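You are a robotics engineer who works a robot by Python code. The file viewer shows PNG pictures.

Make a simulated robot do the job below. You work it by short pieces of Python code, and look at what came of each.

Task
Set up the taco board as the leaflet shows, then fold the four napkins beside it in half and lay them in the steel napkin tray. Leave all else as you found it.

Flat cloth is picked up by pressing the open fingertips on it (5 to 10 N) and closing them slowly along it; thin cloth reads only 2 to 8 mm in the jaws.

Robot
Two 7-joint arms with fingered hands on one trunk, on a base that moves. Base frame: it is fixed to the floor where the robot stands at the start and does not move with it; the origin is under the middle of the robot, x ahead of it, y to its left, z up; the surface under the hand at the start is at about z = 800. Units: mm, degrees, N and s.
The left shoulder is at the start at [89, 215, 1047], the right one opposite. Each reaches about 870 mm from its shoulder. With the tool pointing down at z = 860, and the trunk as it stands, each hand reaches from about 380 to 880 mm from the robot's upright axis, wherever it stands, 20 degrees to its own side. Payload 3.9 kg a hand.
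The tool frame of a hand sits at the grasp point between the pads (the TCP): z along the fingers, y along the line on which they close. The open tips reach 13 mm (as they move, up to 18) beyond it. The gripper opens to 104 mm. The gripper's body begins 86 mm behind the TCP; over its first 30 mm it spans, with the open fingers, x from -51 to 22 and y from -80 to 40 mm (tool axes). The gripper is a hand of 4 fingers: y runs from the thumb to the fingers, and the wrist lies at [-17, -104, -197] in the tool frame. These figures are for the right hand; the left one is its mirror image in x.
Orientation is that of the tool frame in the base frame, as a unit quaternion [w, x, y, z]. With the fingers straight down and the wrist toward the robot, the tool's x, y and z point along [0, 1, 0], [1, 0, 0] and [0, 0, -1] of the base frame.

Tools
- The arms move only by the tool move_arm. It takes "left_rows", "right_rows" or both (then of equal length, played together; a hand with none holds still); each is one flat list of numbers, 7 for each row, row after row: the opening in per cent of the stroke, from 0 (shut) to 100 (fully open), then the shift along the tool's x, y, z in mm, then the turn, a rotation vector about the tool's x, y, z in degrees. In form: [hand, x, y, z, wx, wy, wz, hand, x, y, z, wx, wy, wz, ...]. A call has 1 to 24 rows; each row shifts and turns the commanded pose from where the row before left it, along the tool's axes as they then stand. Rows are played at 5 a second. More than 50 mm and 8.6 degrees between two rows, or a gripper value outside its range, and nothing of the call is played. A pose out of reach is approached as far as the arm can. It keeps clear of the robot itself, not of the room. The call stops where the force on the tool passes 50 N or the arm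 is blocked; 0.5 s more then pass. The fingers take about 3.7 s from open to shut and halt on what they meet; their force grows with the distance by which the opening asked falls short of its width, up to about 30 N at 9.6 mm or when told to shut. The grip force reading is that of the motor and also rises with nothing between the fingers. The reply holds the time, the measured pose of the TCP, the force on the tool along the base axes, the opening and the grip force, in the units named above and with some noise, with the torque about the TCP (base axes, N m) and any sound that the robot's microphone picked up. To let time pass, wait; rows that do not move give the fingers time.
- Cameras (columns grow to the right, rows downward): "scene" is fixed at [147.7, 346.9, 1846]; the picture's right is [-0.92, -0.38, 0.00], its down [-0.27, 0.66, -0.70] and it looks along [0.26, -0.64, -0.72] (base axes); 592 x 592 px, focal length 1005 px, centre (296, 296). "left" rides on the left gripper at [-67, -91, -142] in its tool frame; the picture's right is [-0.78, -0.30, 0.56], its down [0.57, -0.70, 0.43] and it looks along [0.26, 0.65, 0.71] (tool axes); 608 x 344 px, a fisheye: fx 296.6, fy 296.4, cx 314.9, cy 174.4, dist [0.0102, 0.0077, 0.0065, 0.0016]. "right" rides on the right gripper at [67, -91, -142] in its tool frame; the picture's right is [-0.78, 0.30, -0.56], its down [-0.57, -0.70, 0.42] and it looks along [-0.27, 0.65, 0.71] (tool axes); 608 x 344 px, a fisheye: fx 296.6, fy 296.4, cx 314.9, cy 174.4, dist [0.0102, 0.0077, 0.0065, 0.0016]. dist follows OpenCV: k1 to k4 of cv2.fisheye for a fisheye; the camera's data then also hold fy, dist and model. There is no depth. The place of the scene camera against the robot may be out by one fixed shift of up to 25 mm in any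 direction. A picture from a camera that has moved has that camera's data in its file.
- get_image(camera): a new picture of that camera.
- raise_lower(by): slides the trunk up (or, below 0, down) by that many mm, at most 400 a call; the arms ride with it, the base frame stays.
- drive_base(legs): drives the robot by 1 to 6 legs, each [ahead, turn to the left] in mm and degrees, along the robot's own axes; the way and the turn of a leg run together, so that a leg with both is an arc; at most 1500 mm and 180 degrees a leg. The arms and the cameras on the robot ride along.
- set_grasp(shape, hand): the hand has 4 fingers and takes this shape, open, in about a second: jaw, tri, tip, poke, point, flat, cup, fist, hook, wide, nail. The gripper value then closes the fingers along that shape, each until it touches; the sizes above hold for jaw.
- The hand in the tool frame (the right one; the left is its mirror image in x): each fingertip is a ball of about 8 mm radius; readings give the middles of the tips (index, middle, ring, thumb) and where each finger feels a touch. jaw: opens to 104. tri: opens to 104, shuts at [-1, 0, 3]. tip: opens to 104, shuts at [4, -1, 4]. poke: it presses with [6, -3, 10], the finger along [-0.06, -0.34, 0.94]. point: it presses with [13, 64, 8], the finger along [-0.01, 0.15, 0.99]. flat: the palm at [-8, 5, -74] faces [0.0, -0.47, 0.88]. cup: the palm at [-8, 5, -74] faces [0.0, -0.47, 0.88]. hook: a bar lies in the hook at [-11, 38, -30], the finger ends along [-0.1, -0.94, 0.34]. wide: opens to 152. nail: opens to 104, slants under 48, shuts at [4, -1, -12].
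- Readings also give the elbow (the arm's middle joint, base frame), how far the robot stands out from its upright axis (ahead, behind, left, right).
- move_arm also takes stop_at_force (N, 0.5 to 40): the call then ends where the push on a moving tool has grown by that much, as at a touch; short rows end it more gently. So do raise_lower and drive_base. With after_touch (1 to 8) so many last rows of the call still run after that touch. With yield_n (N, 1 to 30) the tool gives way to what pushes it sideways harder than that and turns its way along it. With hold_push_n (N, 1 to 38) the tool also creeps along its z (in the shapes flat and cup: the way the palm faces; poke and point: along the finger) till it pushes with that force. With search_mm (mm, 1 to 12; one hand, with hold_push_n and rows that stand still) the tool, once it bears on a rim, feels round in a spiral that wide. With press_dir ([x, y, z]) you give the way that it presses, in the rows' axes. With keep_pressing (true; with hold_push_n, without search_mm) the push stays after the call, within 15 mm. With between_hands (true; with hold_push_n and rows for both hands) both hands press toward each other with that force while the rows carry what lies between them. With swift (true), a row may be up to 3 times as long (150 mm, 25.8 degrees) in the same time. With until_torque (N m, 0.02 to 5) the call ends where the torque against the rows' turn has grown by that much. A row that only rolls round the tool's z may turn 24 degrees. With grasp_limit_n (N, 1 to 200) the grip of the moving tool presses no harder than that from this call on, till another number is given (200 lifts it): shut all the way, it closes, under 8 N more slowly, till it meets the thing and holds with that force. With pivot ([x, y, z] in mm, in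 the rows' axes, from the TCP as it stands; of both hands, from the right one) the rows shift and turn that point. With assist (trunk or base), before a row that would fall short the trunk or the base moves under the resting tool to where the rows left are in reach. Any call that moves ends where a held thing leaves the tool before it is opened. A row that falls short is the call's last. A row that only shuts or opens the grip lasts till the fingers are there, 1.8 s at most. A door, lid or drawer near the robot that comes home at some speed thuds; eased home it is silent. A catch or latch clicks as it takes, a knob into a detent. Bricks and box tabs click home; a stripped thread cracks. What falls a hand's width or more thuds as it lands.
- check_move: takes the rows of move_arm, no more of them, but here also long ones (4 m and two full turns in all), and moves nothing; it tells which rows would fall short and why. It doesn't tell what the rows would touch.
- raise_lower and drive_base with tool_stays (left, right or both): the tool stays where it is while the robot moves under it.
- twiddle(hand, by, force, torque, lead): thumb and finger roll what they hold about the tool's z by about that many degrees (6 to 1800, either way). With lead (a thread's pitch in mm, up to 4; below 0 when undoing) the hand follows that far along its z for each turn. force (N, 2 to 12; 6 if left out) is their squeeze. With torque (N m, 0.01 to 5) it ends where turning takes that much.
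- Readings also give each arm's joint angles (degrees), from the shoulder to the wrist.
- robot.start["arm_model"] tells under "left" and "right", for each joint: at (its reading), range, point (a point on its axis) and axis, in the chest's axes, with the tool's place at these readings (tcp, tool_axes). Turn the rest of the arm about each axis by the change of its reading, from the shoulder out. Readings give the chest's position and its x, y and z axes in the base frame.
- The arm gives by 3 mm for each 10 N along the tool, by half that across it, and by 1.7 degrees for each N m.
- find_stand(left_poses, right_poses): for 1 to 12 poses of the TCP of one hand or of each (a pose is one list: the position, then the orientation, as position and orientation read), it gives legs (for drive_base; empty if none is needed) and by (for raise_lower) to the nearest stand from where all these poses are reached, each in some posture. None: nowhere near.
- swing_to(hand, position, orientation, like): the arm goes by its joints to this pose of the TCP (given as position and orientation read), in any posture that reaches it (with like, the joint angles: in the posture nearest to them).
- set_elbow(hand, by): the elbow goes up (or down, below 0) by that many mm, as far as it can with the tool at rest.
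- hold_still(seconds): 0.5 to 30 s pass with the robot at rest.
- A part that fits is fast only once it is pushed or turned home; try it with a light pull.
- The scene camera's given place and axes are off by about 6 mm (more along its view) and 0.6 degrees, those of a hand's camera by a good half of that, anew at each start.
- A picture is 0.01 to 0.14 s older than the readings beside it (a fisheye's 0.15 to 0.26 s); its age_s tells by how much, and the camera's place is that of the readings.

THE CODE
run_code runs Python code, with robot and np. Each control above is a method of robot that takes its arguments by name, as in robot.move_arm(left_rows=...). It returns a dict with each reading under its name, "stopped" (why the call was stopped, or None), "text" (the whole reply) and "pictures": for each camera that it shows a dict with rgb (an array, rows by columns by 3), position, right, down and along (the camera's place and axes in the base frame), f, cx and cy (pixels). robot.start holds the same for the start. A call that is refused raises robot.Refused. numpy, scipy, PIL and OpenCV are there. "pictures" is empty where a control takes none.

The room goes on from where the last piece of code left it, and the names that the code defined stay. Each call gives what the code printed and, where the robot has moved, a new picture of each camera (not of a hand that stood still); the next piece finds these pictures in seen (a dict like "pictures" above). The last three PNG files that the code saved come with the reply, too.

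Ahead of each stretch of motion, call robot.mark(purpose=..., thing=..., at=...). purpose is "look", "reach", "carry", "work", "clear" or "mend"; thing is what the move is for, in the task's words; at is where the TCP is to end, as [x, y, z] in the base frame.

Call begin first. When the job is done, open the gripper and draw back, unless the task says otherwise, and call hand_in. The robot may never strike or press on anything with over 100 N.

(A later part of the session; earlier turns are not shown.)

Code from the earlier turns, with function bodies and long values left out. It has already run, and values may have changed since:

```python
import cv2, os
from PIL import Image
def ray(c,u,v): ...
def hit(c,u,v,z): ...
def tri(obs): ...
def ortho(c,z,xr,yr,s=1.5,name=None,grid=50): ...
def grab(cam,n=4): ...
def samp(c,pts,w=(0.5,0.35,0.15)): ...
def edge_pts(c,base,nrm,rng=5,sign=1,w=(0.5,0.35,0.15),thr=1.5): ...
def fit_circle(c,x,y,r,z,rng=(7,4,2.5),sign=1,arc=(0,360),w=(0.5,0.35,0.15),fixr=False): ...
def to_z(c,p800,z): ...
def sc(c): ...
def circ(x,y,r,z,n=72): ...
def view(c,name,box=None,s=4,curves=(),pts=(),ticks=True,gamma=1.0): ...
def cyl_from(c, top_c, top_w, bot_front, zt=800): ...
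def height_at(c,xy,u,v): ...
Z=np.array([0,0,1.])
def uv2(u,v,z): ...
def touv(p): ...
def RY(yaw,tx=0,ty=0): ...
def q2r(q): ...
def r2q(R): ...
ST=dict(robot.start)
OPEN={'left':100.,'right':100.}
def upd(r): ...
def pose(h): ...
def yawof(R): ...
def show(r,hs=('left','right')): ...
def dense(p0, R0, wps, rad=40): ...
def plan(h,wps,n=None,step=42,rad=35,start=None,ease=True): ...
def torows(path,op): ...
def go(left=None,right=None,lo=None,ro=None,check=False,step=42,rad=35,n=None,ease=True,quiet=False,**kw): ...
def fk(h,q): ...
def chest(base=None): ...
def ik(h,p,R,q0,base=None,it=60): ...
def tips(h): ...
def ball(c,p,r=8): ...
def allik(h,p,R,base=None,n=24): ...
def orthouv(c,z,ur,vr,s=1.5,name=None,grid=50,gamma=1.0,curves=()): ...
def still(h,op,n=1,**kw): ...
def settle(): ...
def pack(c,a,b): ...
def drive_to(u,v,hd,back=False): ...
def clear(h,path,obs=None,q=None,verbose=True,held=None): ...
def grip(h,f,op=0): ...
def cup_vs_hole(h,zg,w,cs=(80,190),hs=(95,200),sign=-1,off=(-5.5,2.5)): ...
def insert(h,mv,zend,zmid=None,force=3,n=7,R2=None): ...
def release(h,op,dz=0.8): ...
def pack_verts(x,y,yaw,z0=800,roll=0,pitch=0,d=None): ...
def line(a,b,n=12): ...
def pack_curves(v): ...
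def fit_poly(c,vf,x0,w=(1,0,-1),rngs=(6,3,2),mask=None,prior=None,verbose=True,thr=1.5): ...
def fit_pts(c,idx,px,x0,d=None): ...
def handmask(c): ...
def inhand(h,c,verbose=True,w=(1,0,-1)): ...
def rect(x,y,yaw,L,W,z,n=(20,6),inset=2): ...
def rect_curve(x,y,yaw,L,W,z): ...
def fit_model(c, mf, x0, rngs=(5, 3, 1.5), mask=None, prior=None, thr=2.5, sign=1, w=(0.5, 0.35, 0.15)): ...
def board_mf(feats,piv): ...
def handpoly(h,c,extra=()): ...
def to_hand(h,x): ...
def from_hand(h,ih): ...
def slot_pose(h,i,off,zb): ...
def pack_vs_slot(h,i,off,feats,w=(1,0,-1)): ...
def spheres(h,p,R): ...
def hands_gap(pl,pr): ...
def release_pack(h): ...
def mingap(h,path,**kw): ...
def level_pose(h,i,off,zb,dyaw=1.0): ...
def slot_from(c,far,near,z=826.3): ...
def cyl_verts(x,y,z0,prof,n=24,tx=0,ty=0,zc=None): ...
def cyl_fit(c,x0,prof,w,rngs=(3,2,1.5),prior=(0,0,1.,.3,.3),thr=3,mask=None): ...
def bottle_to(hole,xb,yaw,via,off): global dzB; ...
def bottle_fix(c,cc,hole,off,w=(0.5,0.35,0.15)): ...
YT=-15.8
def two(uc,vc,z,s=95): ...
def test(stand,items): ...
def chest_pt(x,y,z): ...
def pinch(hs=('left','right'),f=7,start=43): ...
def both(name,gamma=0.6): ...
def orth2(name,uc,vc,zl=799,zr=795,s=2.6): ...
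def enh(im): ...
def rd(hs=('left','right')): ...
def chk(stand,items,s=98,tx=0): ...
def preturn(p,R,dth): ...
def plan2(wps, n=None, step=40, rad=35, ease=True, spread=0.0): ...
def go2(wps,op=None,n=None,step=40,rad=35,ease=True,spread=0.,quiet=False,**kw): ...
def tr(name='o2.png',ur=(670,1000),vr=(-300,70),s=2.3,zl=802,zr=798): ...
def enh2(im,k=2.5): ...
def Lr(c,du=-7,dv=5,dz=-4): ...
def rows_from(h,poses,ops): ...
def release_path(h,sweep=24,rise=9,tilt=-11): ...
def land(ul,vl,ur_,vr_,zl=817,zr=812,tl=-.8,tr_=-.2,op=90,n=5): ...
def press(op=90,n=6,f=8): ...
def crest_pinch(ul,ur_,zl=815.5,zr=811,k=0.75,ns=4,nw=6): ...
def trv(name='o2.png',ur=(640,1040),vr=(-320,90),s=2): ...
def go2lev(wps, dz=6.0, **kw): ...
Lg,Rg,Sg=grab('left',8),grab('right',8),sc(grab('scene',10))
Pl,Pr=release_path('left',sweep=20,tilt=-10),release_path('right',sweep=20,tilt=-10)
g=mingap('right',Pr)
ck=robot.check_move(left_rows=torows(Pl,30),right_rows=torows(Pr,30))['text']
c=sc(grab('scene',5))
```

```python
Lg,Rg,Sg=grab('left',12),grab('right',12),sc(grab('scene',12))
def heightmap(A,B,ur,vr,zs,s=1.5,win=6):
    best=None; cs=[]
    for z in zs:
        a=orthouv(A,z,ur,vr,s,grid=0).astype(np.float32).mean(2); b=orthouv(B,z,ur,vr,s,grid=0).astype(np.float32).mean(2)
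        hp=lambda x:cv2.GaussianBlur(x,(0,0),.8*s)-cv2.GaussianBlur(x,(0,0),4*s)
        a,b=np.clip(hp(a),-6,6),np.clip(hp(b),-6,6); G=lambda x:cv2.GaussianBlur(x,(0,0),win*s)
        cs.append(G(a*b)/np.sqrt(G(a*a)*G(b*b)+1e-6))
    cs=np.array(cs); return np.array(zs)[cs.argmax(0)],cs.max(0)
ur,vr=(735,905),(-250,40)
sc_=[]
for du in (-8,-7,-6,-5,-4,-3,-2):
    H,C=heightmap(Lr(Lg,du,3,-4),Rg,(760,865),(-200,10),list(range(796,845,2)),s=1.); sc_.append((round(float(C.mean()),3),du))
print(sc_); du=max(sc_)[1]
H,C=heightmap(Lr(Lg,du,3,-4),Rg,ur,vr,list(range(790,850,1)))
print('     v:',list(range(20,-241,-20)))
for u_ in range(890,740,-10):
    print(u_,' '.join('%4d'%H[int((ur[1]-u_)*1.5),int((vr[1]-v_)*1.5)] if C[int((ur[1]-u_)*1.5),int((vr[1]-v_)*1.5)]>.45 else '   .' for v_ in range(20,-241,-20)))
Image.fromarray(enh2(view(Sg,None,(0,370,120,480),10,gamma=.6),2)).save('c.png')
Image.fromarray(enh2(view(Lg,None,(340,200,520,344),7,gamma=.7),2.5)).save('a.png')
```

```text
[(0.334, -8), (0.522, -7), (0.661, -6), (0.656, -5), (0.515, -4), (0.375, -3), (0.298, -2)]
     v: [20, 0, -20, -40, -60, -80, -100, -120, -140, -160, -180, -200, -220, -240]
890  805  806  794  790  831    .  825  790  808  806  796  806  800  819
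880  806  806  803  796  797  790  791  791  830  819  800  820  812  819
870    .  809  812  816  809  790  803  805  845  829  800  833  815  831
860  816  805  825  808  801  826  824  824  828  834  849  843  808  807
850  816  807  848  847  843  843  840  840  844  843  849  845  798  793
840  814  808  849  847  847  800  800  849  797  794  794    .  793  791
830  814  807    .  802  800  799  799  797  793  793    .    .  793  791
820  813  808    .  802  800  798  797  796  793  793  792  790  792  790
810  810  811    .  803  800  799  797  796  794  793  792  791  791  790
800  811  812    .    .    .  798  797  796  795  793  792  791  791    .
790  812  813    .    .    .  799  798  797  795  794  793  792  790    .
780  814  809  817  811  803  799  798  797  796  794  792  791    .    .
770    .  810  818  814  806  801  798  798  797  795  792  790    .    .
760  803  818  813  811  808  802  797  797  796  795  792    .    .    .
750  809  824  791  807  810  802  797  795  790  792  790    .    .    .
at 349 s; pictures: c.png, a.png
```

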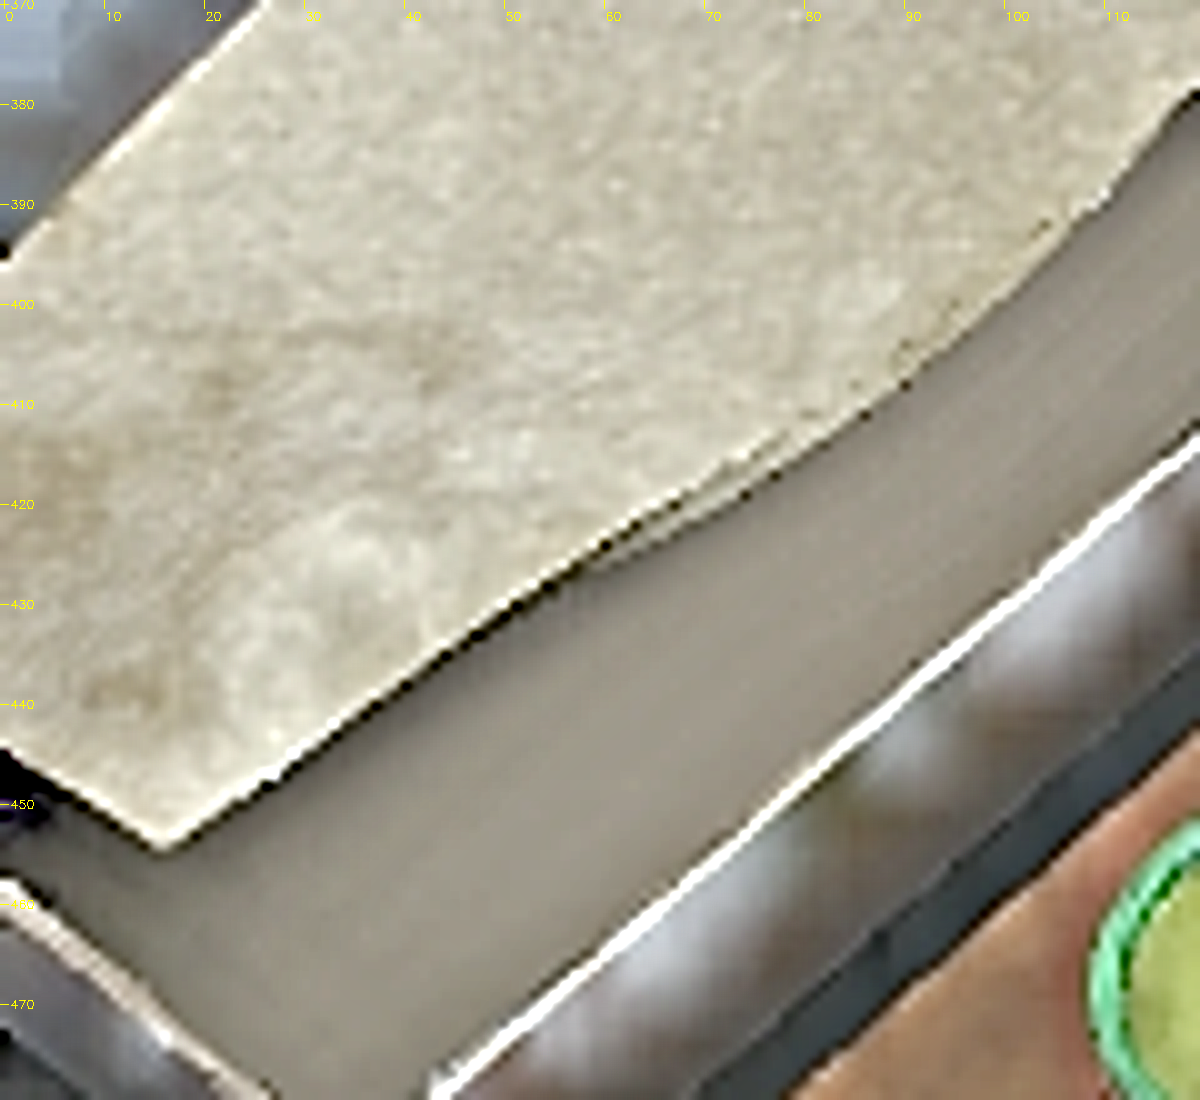

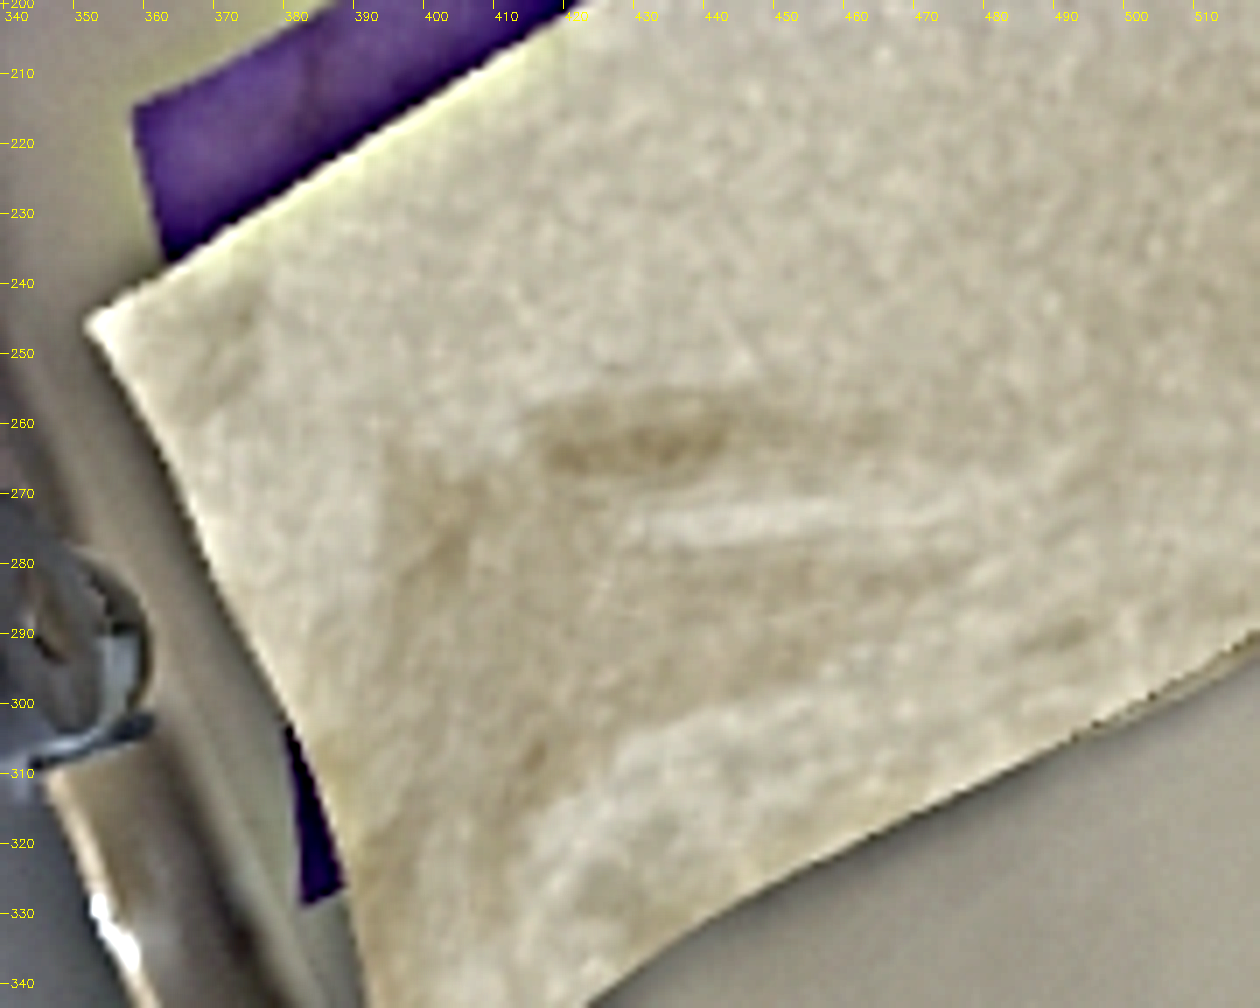

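```python
A=enh2(view(Lg,None,(510,80,590,150),10,gamma=.8),2); B=enh2(view(Rg,None,(220,205,300,275),10,gamma=.8),2)
Image.fromarray(np.hstack([A,B])).save('a.png')
A=enh2(view(Lg,None,(340,205,420,275),10,gamma=.8),2); B=enh2(view(Rg,None,(50,75,130,145),10,gamma=.8),2)
Image.fromarray(np.hstack([A,B])).save('b.png')
Image.fromarray(enh2(view(Sg,None,(50,280,140,350),12,gamma=.8),2)).save('c.png')
x,y,hd=ST['robot x, y, heading']
for cz in (1152,1125):
  for yw,tx in ((0,0),(-10,0),(-10,3),(-14,3)):
    o='%d yaw %d tilt %d '%(cz,yw,tx)
    for hh,p_ in (('left',uv2(859,2,826)),('right',uv2(852,-215,821))):
        q,e,pts,m=ik(hh,p_,RY(YT+yw,tx),ST[hh+'_joint angles'],(x,y,hd,cz)); o+=' | %s d=%d e=%.1f'%(hh,np.linalg.norm(pts[5]-pts[1]),e)
    print(o)
```

```text
1152 yaw 0 tilt 0  | left d=629 e=0.0 | right d=629 e=0.0
1152 yaw -10 tilt 0  | left d=623 e=0.0 | right d=622 e=0.0
1152 yaw -10 tilt 3  | left d=630 e=0.0 | right d=631 e=0.0
1152 yaw -14 tilt 3  | left d=629 e=0.0 | right d=629 e=0.0
1125 yaw 0 tilt 0  | left d=624 e=0.0 | right d=623 e=0.0
1125 yaw -10 tilt 0  | left d=617 e=0.0 | right d=617 e=0.0
1125 yaw -10 tilt 3  | left d=625 e=0.0 | right d=626 e=0.0
1125 yaw -14 tilt 3  | left d=624 e=0.0 | right d=624 e=0.0
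at 349 s; pictures: a.png, b.png, c.png
```

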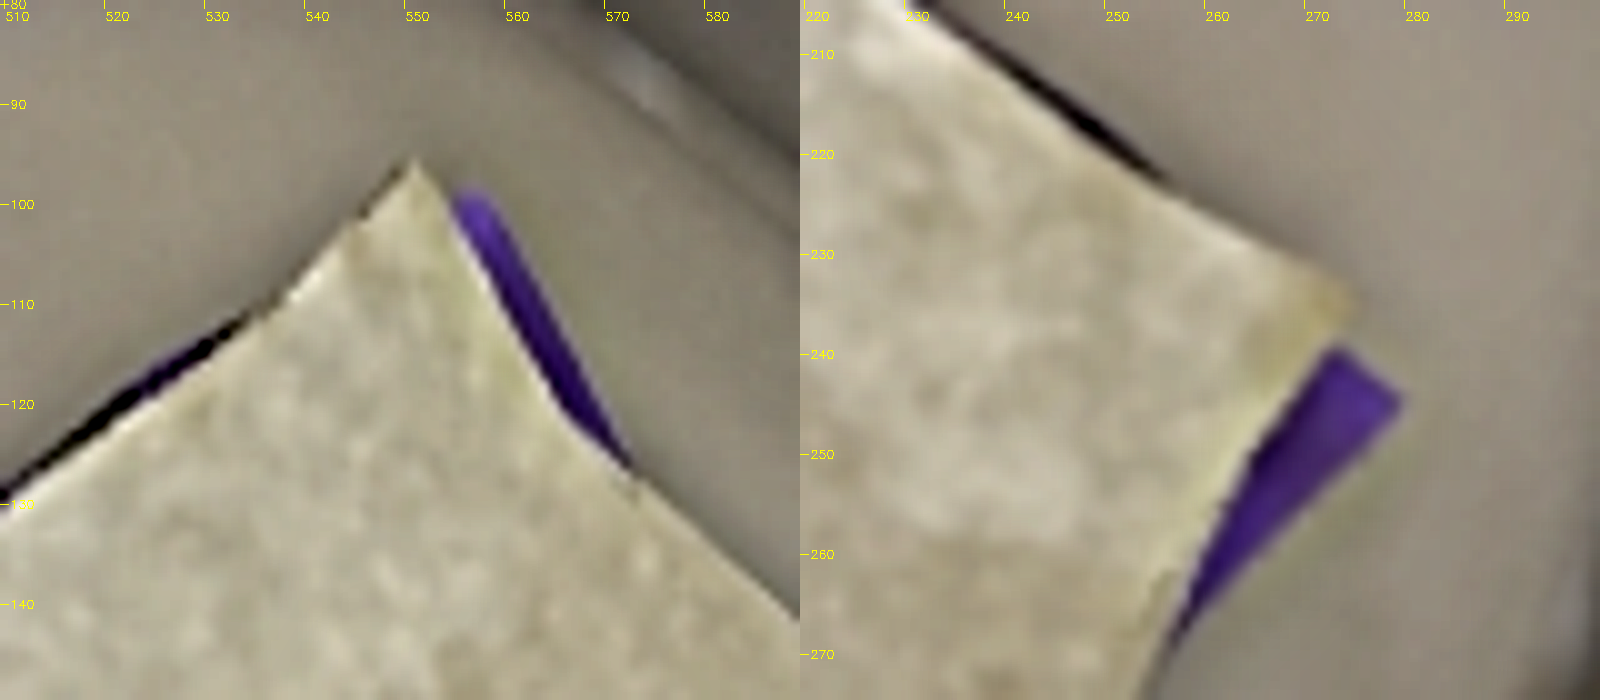

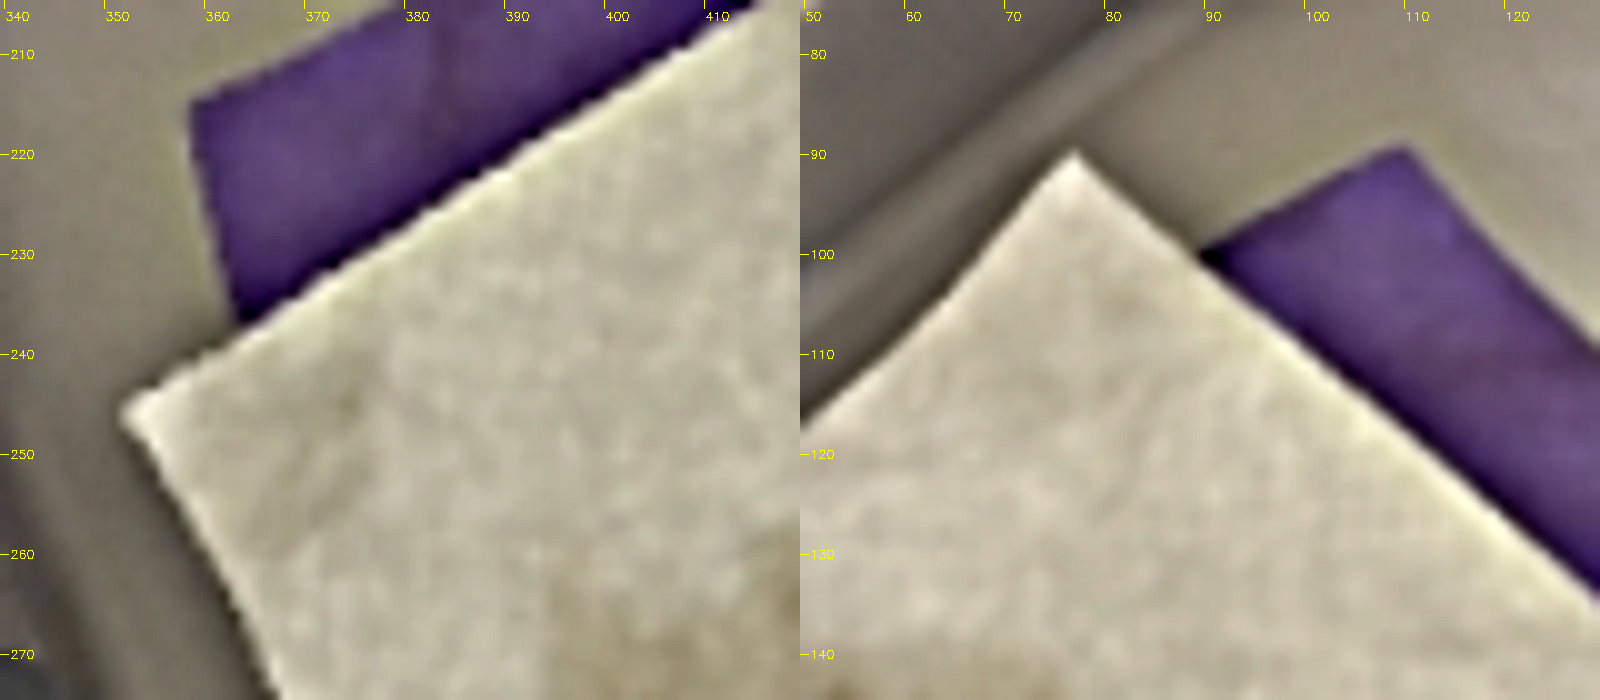

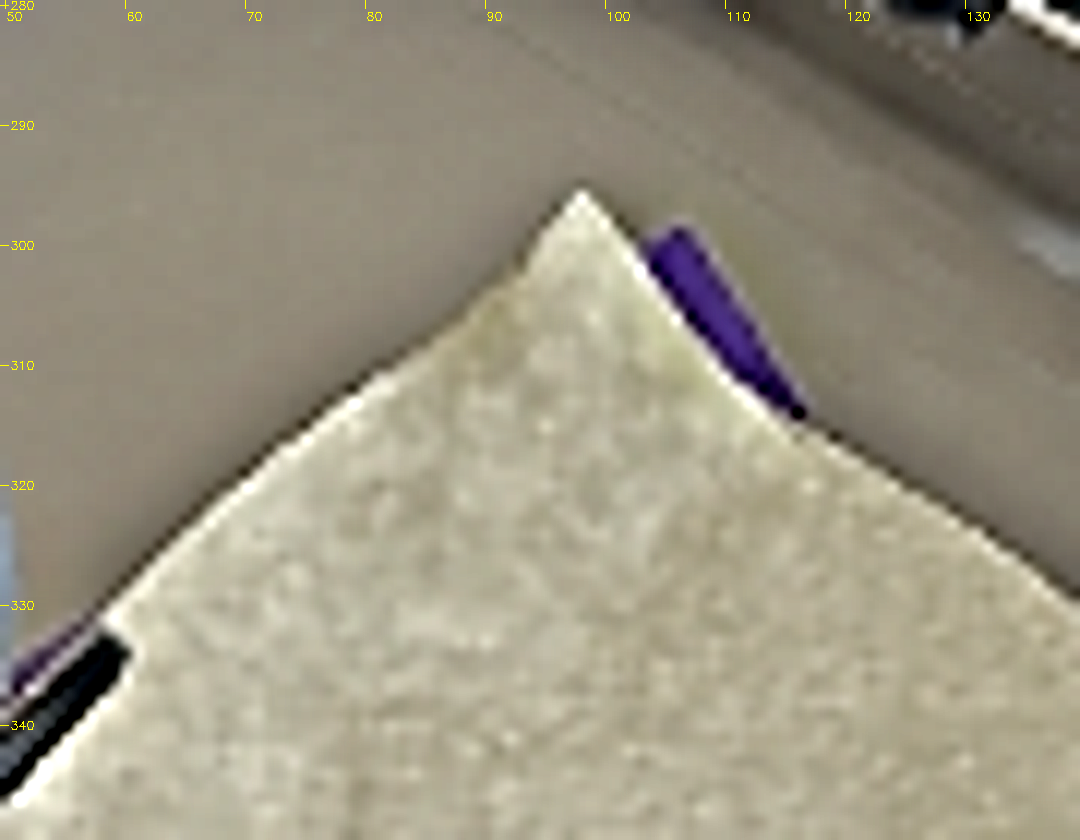

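```python
L2=Lr(Lg,-5.5,3,-4); S2=Lr(Sg,-5,2,-3)
for nm,a,b,s_ in (('cream R',(551,95.5),(275.5,234.5),(98,295.3)),('purple R',(557.5,98.5),(280,244.5),(106.5,298.5)),('cream L',(351.5,246),(77,89.5),None),('purple L',(358.5,214.5),(109.5,89),None)):
    p,e=tri([(L2,*a),(Rg,*b)]); print(nm,'hands',touv(p),e)
    if s_: p,e=tri([(S2,*s_),(Rg,*b)]); print('   scene+right',touv(p),e)
for nm,a,b in (('floor far left',None,(137,41)),('floor far right',(502,39),None)):
    pass
H,C=heightmap(L2,Rg,(820,880),(-240,30),list(range(780,845,1)),win=3.5)
print('     v:',list(range(20,-231,-20)))
for u_ in range(865,822,-6):
    print(u_,' '.join('%4d'%H[int((880-u_)*1.5),int((30-v_)*1.5)] if C[int((880-u_)*1.5),int((30-v_)*1.5)]>.5 else '   .' for v_ in range(20,-231,-20)))
```

```text
cream R hands [ 867.6 -229.2  815.5] [array([-0.1, -0.1]), array([-0.1,  0.1])]
   scene+right [ 858.3 -224.2  832.9] [array([-0.4, -0.1]), array([0.2, 0.6])]
purple R hands [ 870.7 -244.7  795.2] [array([-0.3, -0.4]), array([-0.2,  0.3])]
   scene+right [ 863.2 -240.6  809.8] [array([-0.7, -0. ]), array([0.4, 0.9])]
cream L hands [863.4  20.2 817.8] [array([-0.6, -1.1]), array([-0.8,  0.9])]
purple L hands [895.9   3.3 805.2] [array([-0.3, -0.5]), array([-0.3,  0.4])]
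     v: [20, 0, -20, -40, -60, -80, -100, -120, -140, -160, -180, -200, -220]
865  800  801  823  802  797  793  817  818  844  822  806  827  844
859  818  805  835  808  803  832  827  827  825  831  828  844  818
853  818  832  827  826  803  842  839  837  837  838  836  844  805
847  815  808  843  837  803  801  843  801  802  843  844  844  796
841  815  809  806  844  801  801  800  801  797    .  795    .  793
835  814    .  806  802  800  800  799  800  796  794    .    .  793
829  813  795    .  801  800  799  800    .  792  794    .    .  793
823  812  805    .  802  800  798  797  795  793  791  792  789  790
at 349 s; pictures: none, as the robot has not moved
```

```python
Rl_,Rr_=RY(YT-8,5),RY(YT-4,0)
wl=[(uv2(854,2,865),Rl_),(uv2(855,2,825),Rl_)]; wr=[(uv2(847,-212,862),Rr_),(uv2(848,-212,822.5),Rr_)]
n=8; Pl,Pr=plan('left',wl,n=n),plan('right',wr,n=n)
print(hands_gap(Pl,Pr)); clear('left',Pl); g=mingap('right',Pr)
ck=robot.check_move(left_rows=torows(Pl,37),right_rows=torows(Pr,37))['text']; print(ck.splitlines()[0])
if g>15 and ck.startswith('every row'):
    robot.mark(purpose='mend',thing='cream napkin',at=[float(x) for x in wr[-1][0]])
    r=go(left=wl,right=wr,n=n,lo=37,ro=37,quiet=True); rd()
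    r=still(('left','right'),0,1); print(r['stopped']); settle(); rd()
c=sc(grab('scene',5)); orthouv(c,808,(670,1000),(-300,70),2.5,'b.png',gamma=.8)
both('now.png',.8); tr(zl=812,zr=808)
```

```text
(37, 0, 'cam', 'cam')
margin 29 err 0.0 q [ 79.   6. -83.  35.  59. -55.  61.] {}
margin 45 err 0.0 q [ 59.  31. -46.  47.  52. -49.  14.] {'brown': (40, 'forearm')}
every row is in reach
left [854.6   1.7 824.9] [[-9.6, 26.7, 3.9], [10.7, 26.1, 2.6], [29.5, -7.1, -53.9], [0.0, -27.9, 3.0]] w 37.9 g 0.0 F [-0.2, -0.1, 0.4] T [0.03, -0.01, 0.03]
right [ 848.2 -212.8  822.8] [[9.0, 26.3, 3.9], [-10.4, 27.0, 4.8], [-30.1, -7.3, -55.1], [0.4, -28.9, 3.3]] w 38.8 g 0.1 F [-0.2, 0.6, -0.5] T [-0.08, -0.07, -0.05]
None
left [854.8   1.8 825.2] [[-6.7, 3.0, 4.1], [10.6, 0.2, 3.9], [30.0, -3.8, -64.9], [1.1, -5.7, 2.3]] w 0.0 g 13.2 F [-0.3, -0.4, 0.5] T [0.08, -0.02, 0.05]
right [ 848.2 -212.7  823.1] [[7.5, 5.1, 5.4], [-11.1, 4.3, 3.5], [-30.2, -3.5, -63.7], [-0.3, -10.5, 4.0]] w 0.0 g 14.2 F [-0.3, 0.9, -0.1] T [-0.1, -0.09, -0.05]
at 365 s; pictures: scene, right, left, b.png, now.png, o2.png
```

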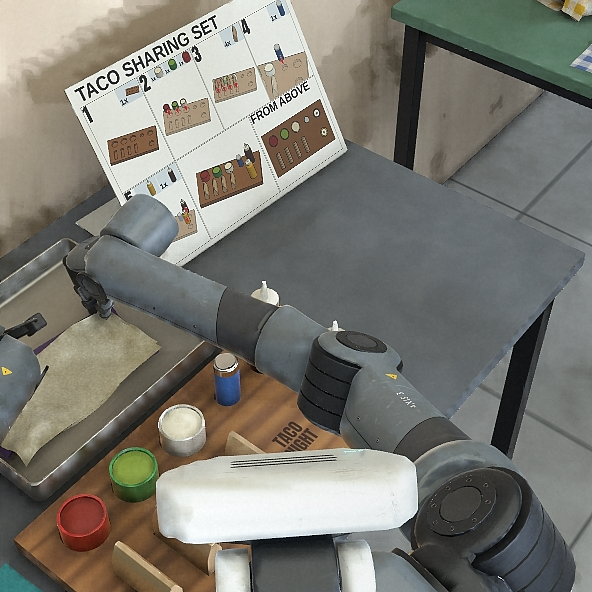

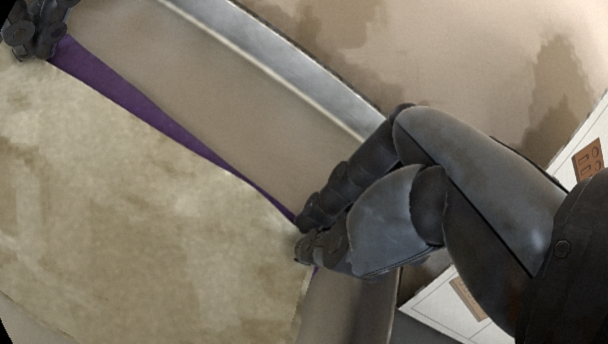

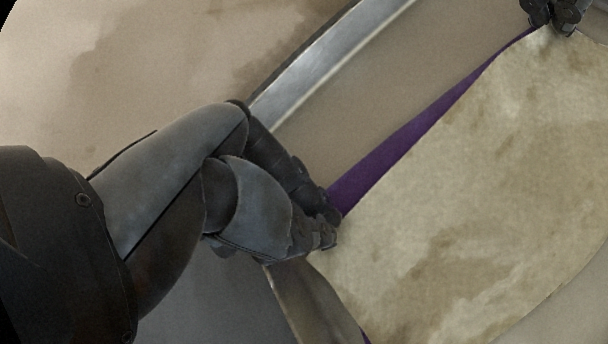

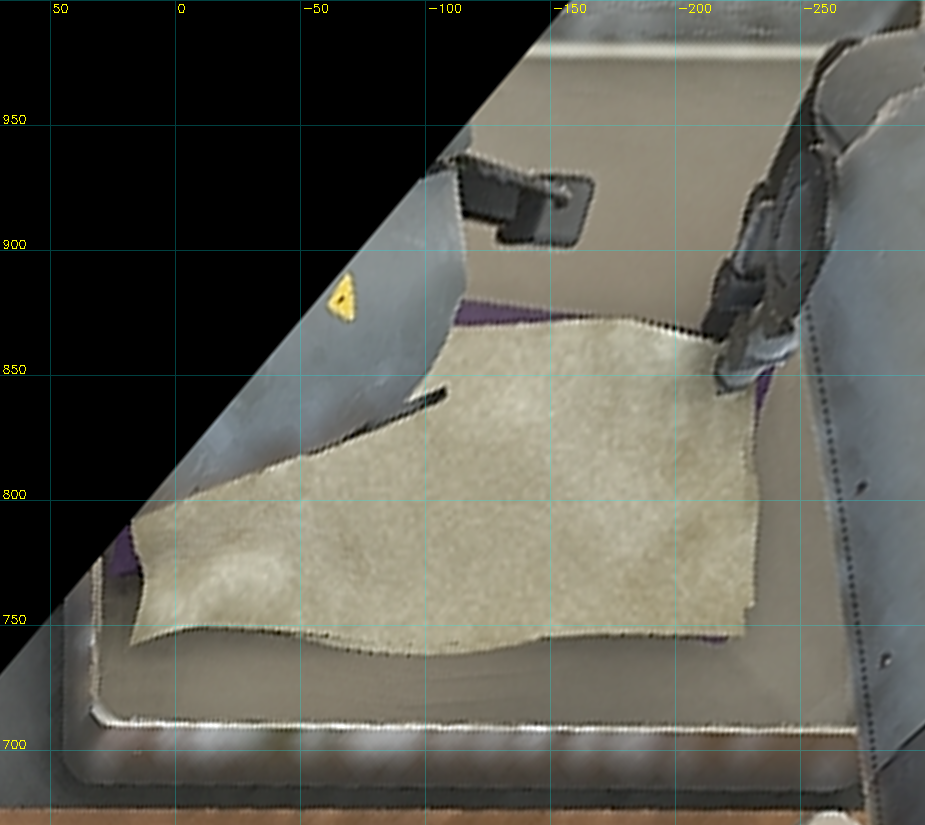

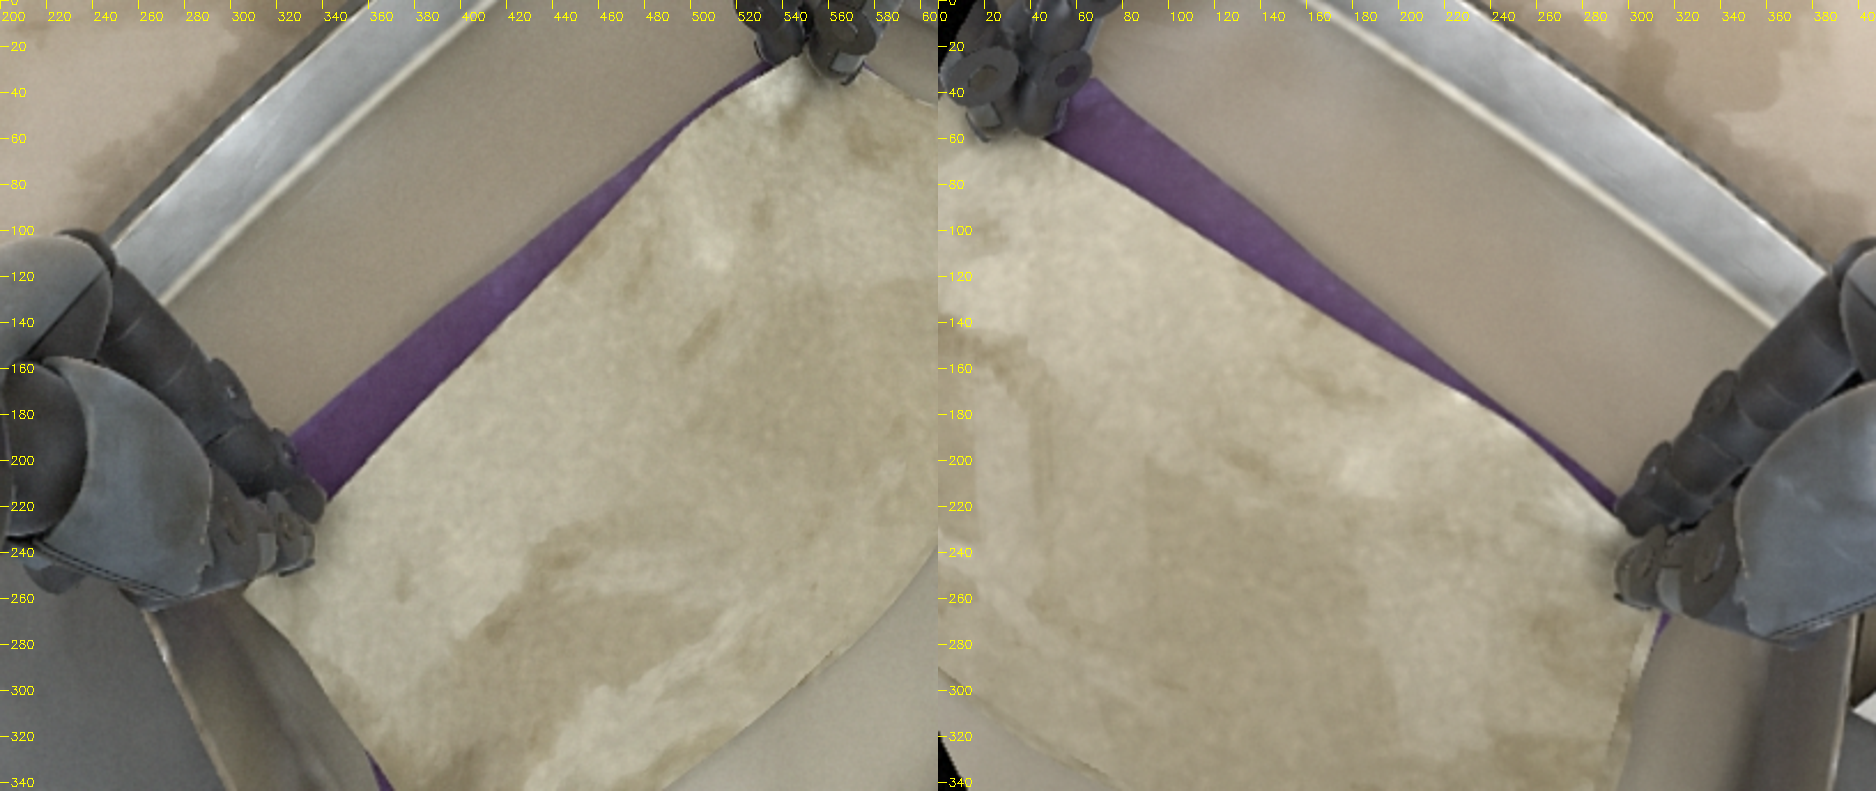

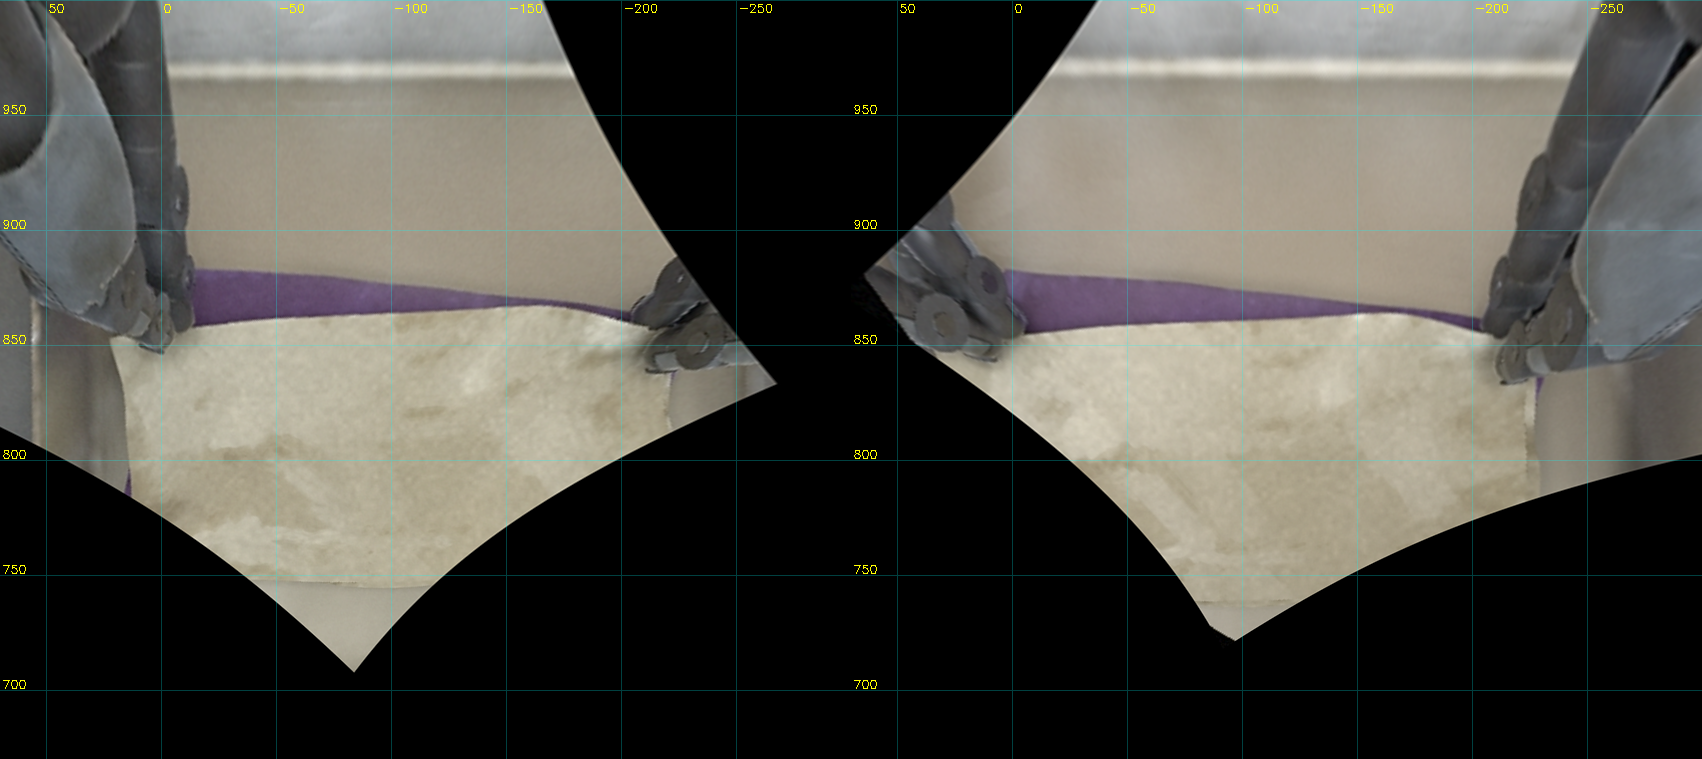

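```python
Lg,Rg,Sg=grab('left',8),grab('right',8),sc(grab('scene',8))
A=enh2(view(Lg,None,(490,0,608,110),7.5,gamma=.8),2); B=enh2(view(Rg,None,(240,185,360,295),7.5,gamma=.8),2)
Image.fromarray(np.hstack([A,B])).save('a.png')
A=enh2(view(Lg,None,(280,170,400,290),7.5,gamma=.8),2); B=enh2(view(Rg,None,(0,0,120,120),7.5,gamma=.8),2)
Image.fromarray(np.hstack([A,B])).save('b.png')
Image.fromarray(enh2(view(Sg,None,(0,280,180,480),5.5,gamma=.7),2)).save('c.png'); rd()
```

```text
left [854.8   1.8 825.2] [[-6.7, 3.0, 4.1], [10.6, 0.2, 3.9], [30.0, -3.8, -64.9], [1.1, -5.7, 2.3]] w 0.0 g 13.2 F [-0.3, -0.4, 0.5] T [0.08, -0.02, 0.05]
right [ 848.2 -212.7  823.1] [[7.5, 5.1, 5.4], [-11.1, 4.3, 3.5], [-30.2, -3.5, -63.7], [-0.3, -10.5, 4.0]] w 0.0 g 14.2 F [-0.3, 0.9, -0.1] T [-0.1, -0.09, -0.05]
at 377 s; pictures: a.png, b.png, c.png
```

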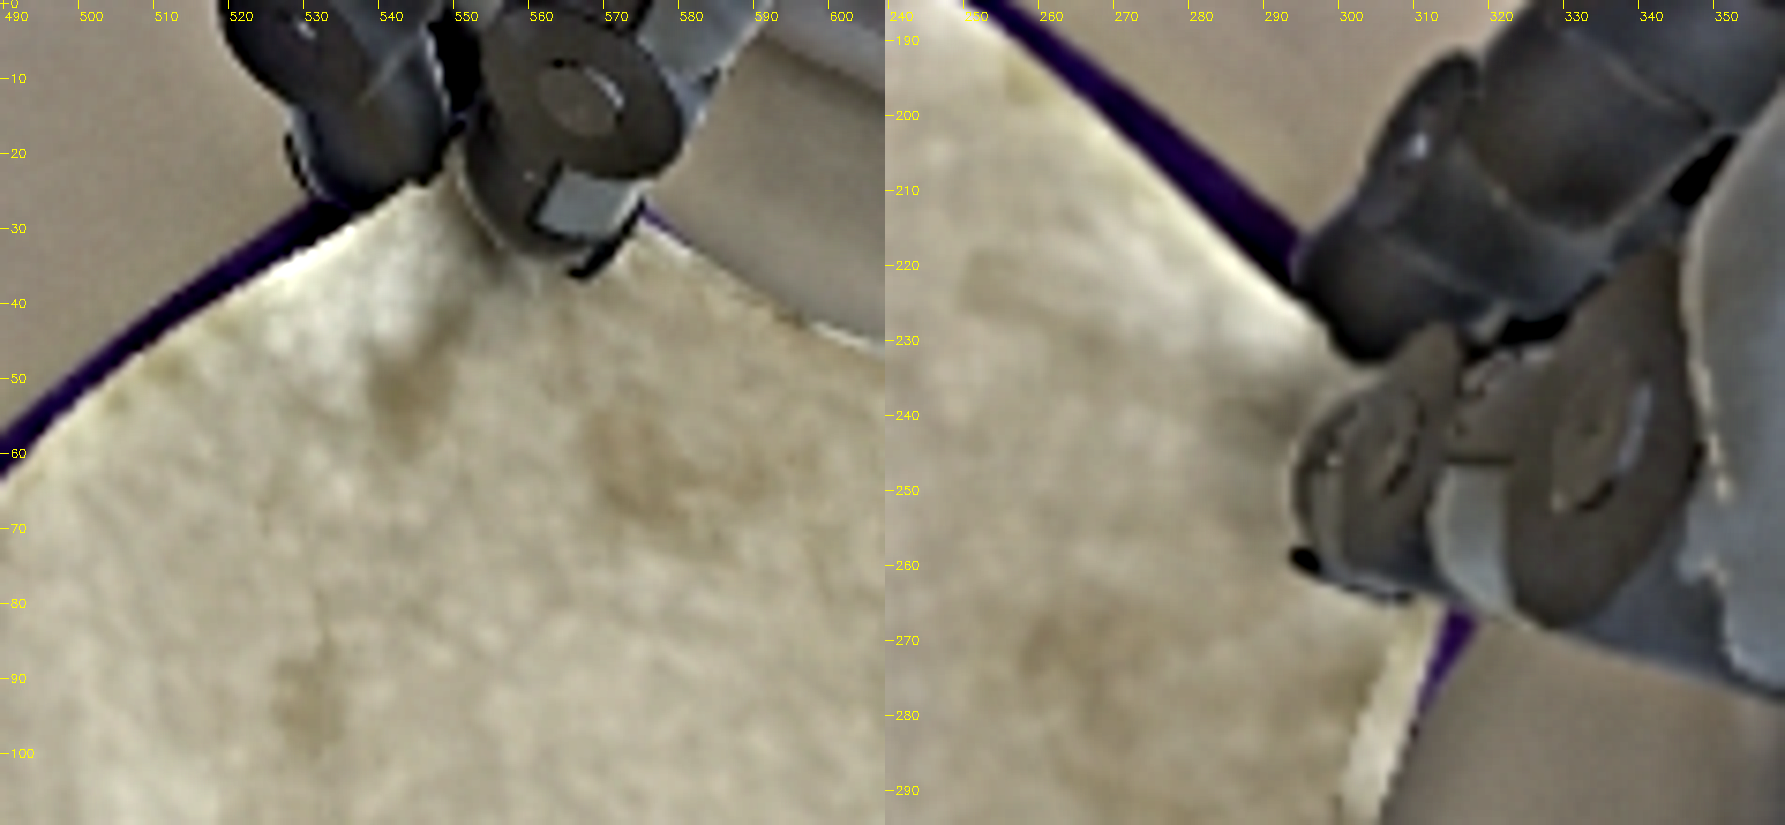

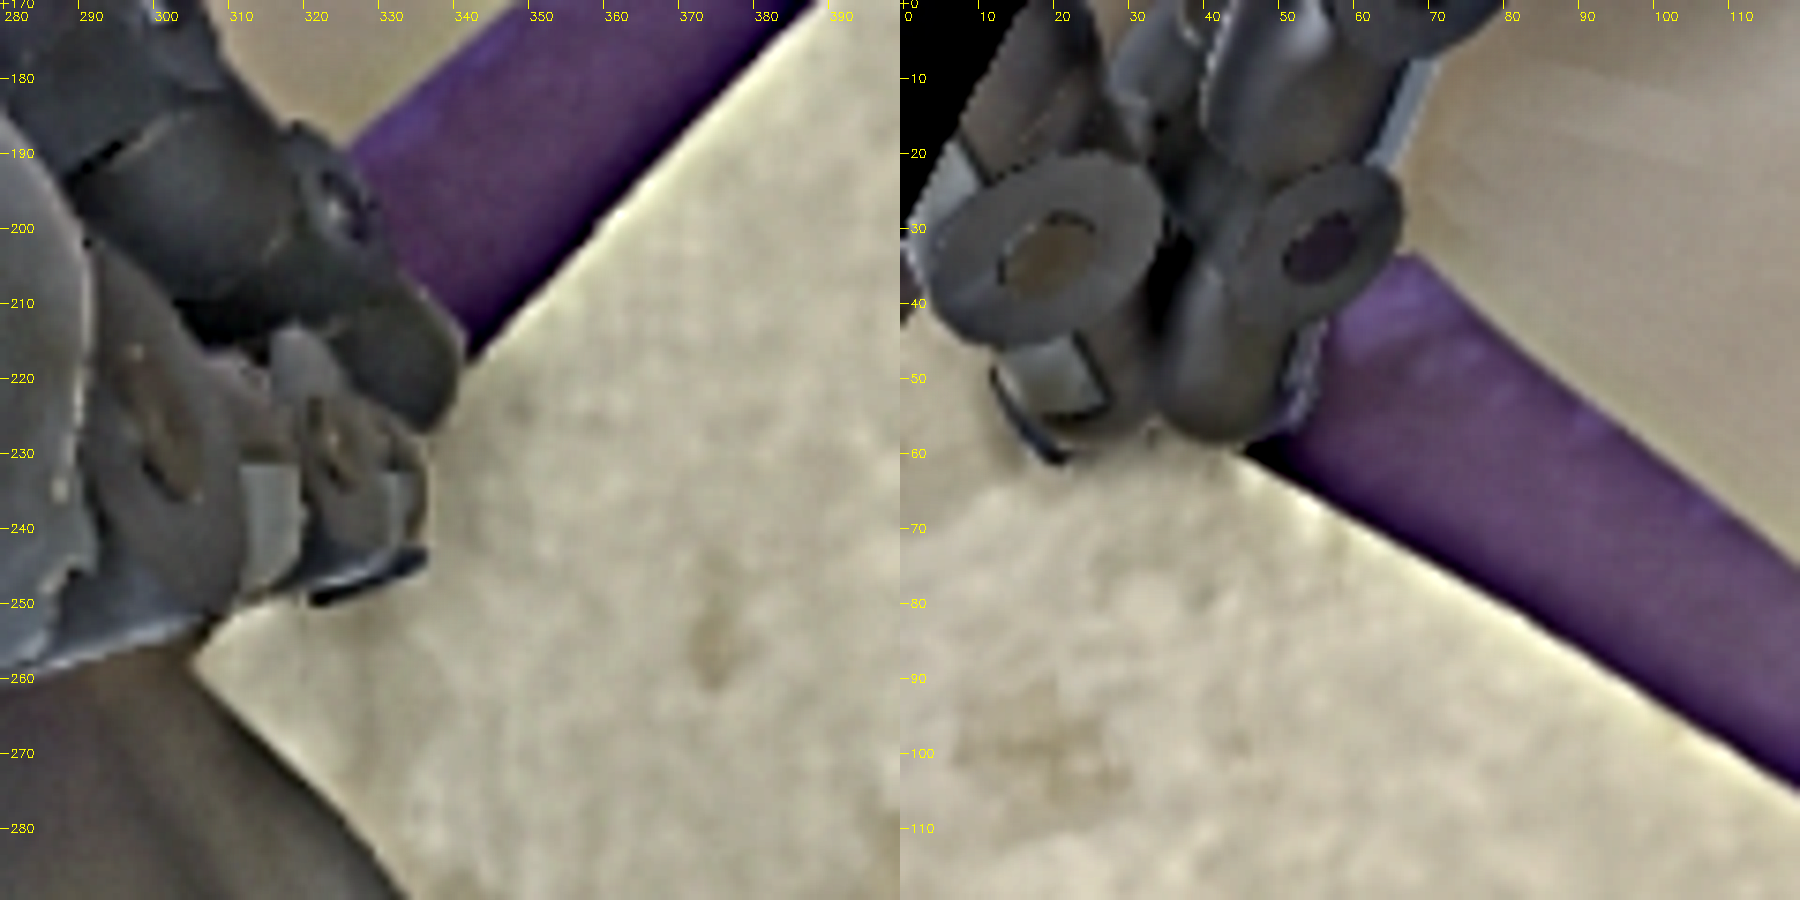

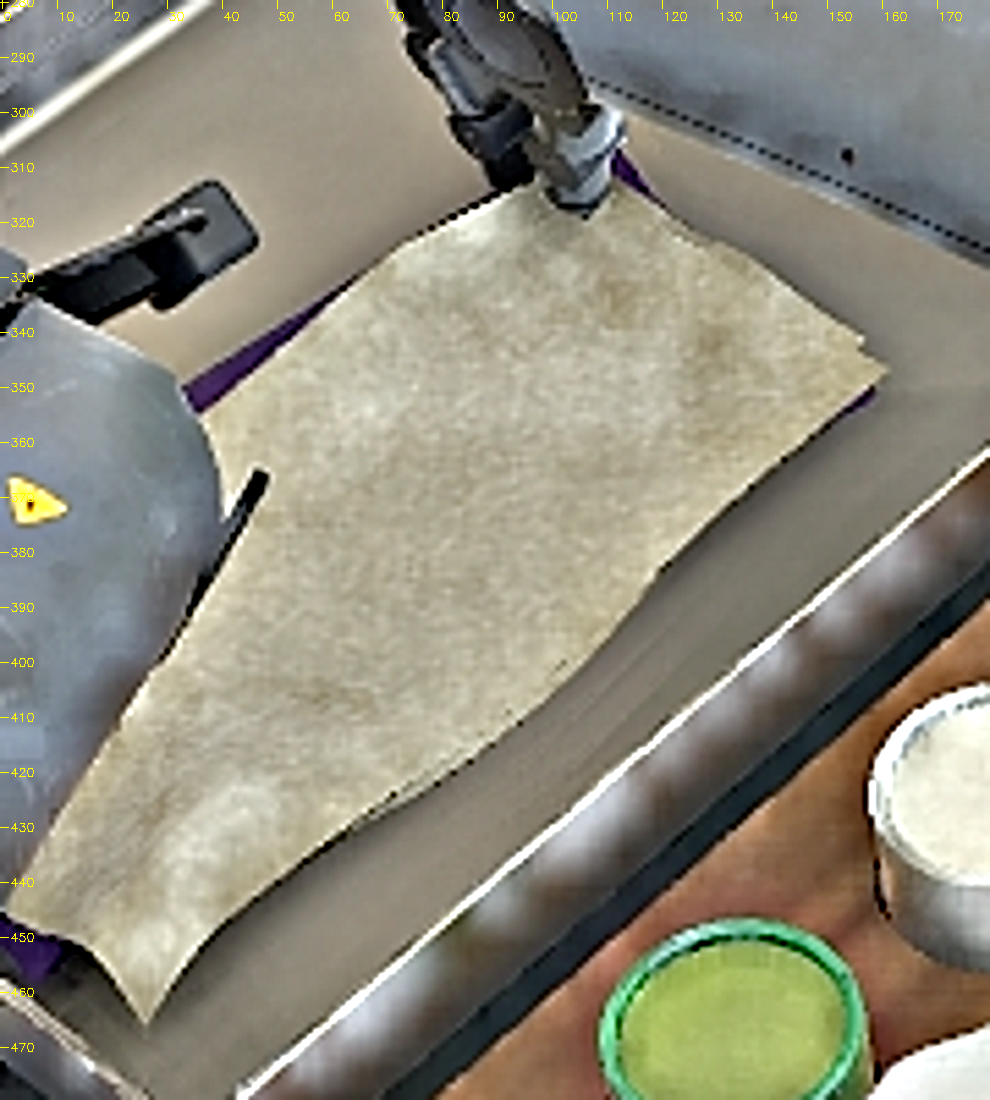

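```python
robot.mark(purpose='mend',thing='cream napkin',at=[float(x) for x in uv2(855,2,826)])
Rl_=RY(YT-4,3.5); p0=pose('left')[0]
P=[pose('left'),(p0+6*Z,RY(YT-7,5)),(uv2(851,2,833),RY(YT-6,4.5)),(uv2(847,2,833),RY(YT-5,4)),(uv2(844,2,833),Rl_),(uv2(842,2,833),Rl_),(uv2(842,2,832),Rl_),(uv2(842,2,829),Rl_),(uv2(842,2,827.5),Rl_)]
r=upd(robot.move_arm(left_rows=torows(P,42))); OPEN['left']=42.; print(r['stopped']); rd(('left',))
r=still('left',42,5,hold_push_n=5); print(r['stopped']); rd(('left',))
Lg,Rg=grab('left',4),grab('right',4)
A=enh2(view(Lg,None,(280,170,420,310),6.5,gamma=.8),2); B=enh2(view(Rg,None,(0,0,140,140),6.5,gamma=.8),2)
Image.fromarray(np.hstack([A,B])).save('b.png'); tr(zl=812,zr=808)
```

```text
None
left [841.8   2.4 827.3] [[-8.7, 28.6, 3.8], [11.2, 30.0, 3.5], [29.3, -6.5, -54.2], [0.0, -31.6, 2.8]] w 42.1 g 0.2 F [-0.3, -0.1, 0.1] T [0.02, -0.02, 0.03]
None
left [841.2   2.5 817.6] [[-8.7, 28.6, 3.8], [11.2, 30.0, 3.5], [29.3, -6.5, -54.2], [0.0, -31.6, 2.8]] w 42.1 g 0.0 F [-0.3, -0.5, 1.4] T [0.02, -0.03, 0.02]
at 381 s; pictures: scene, left, b.png, o2.png
```

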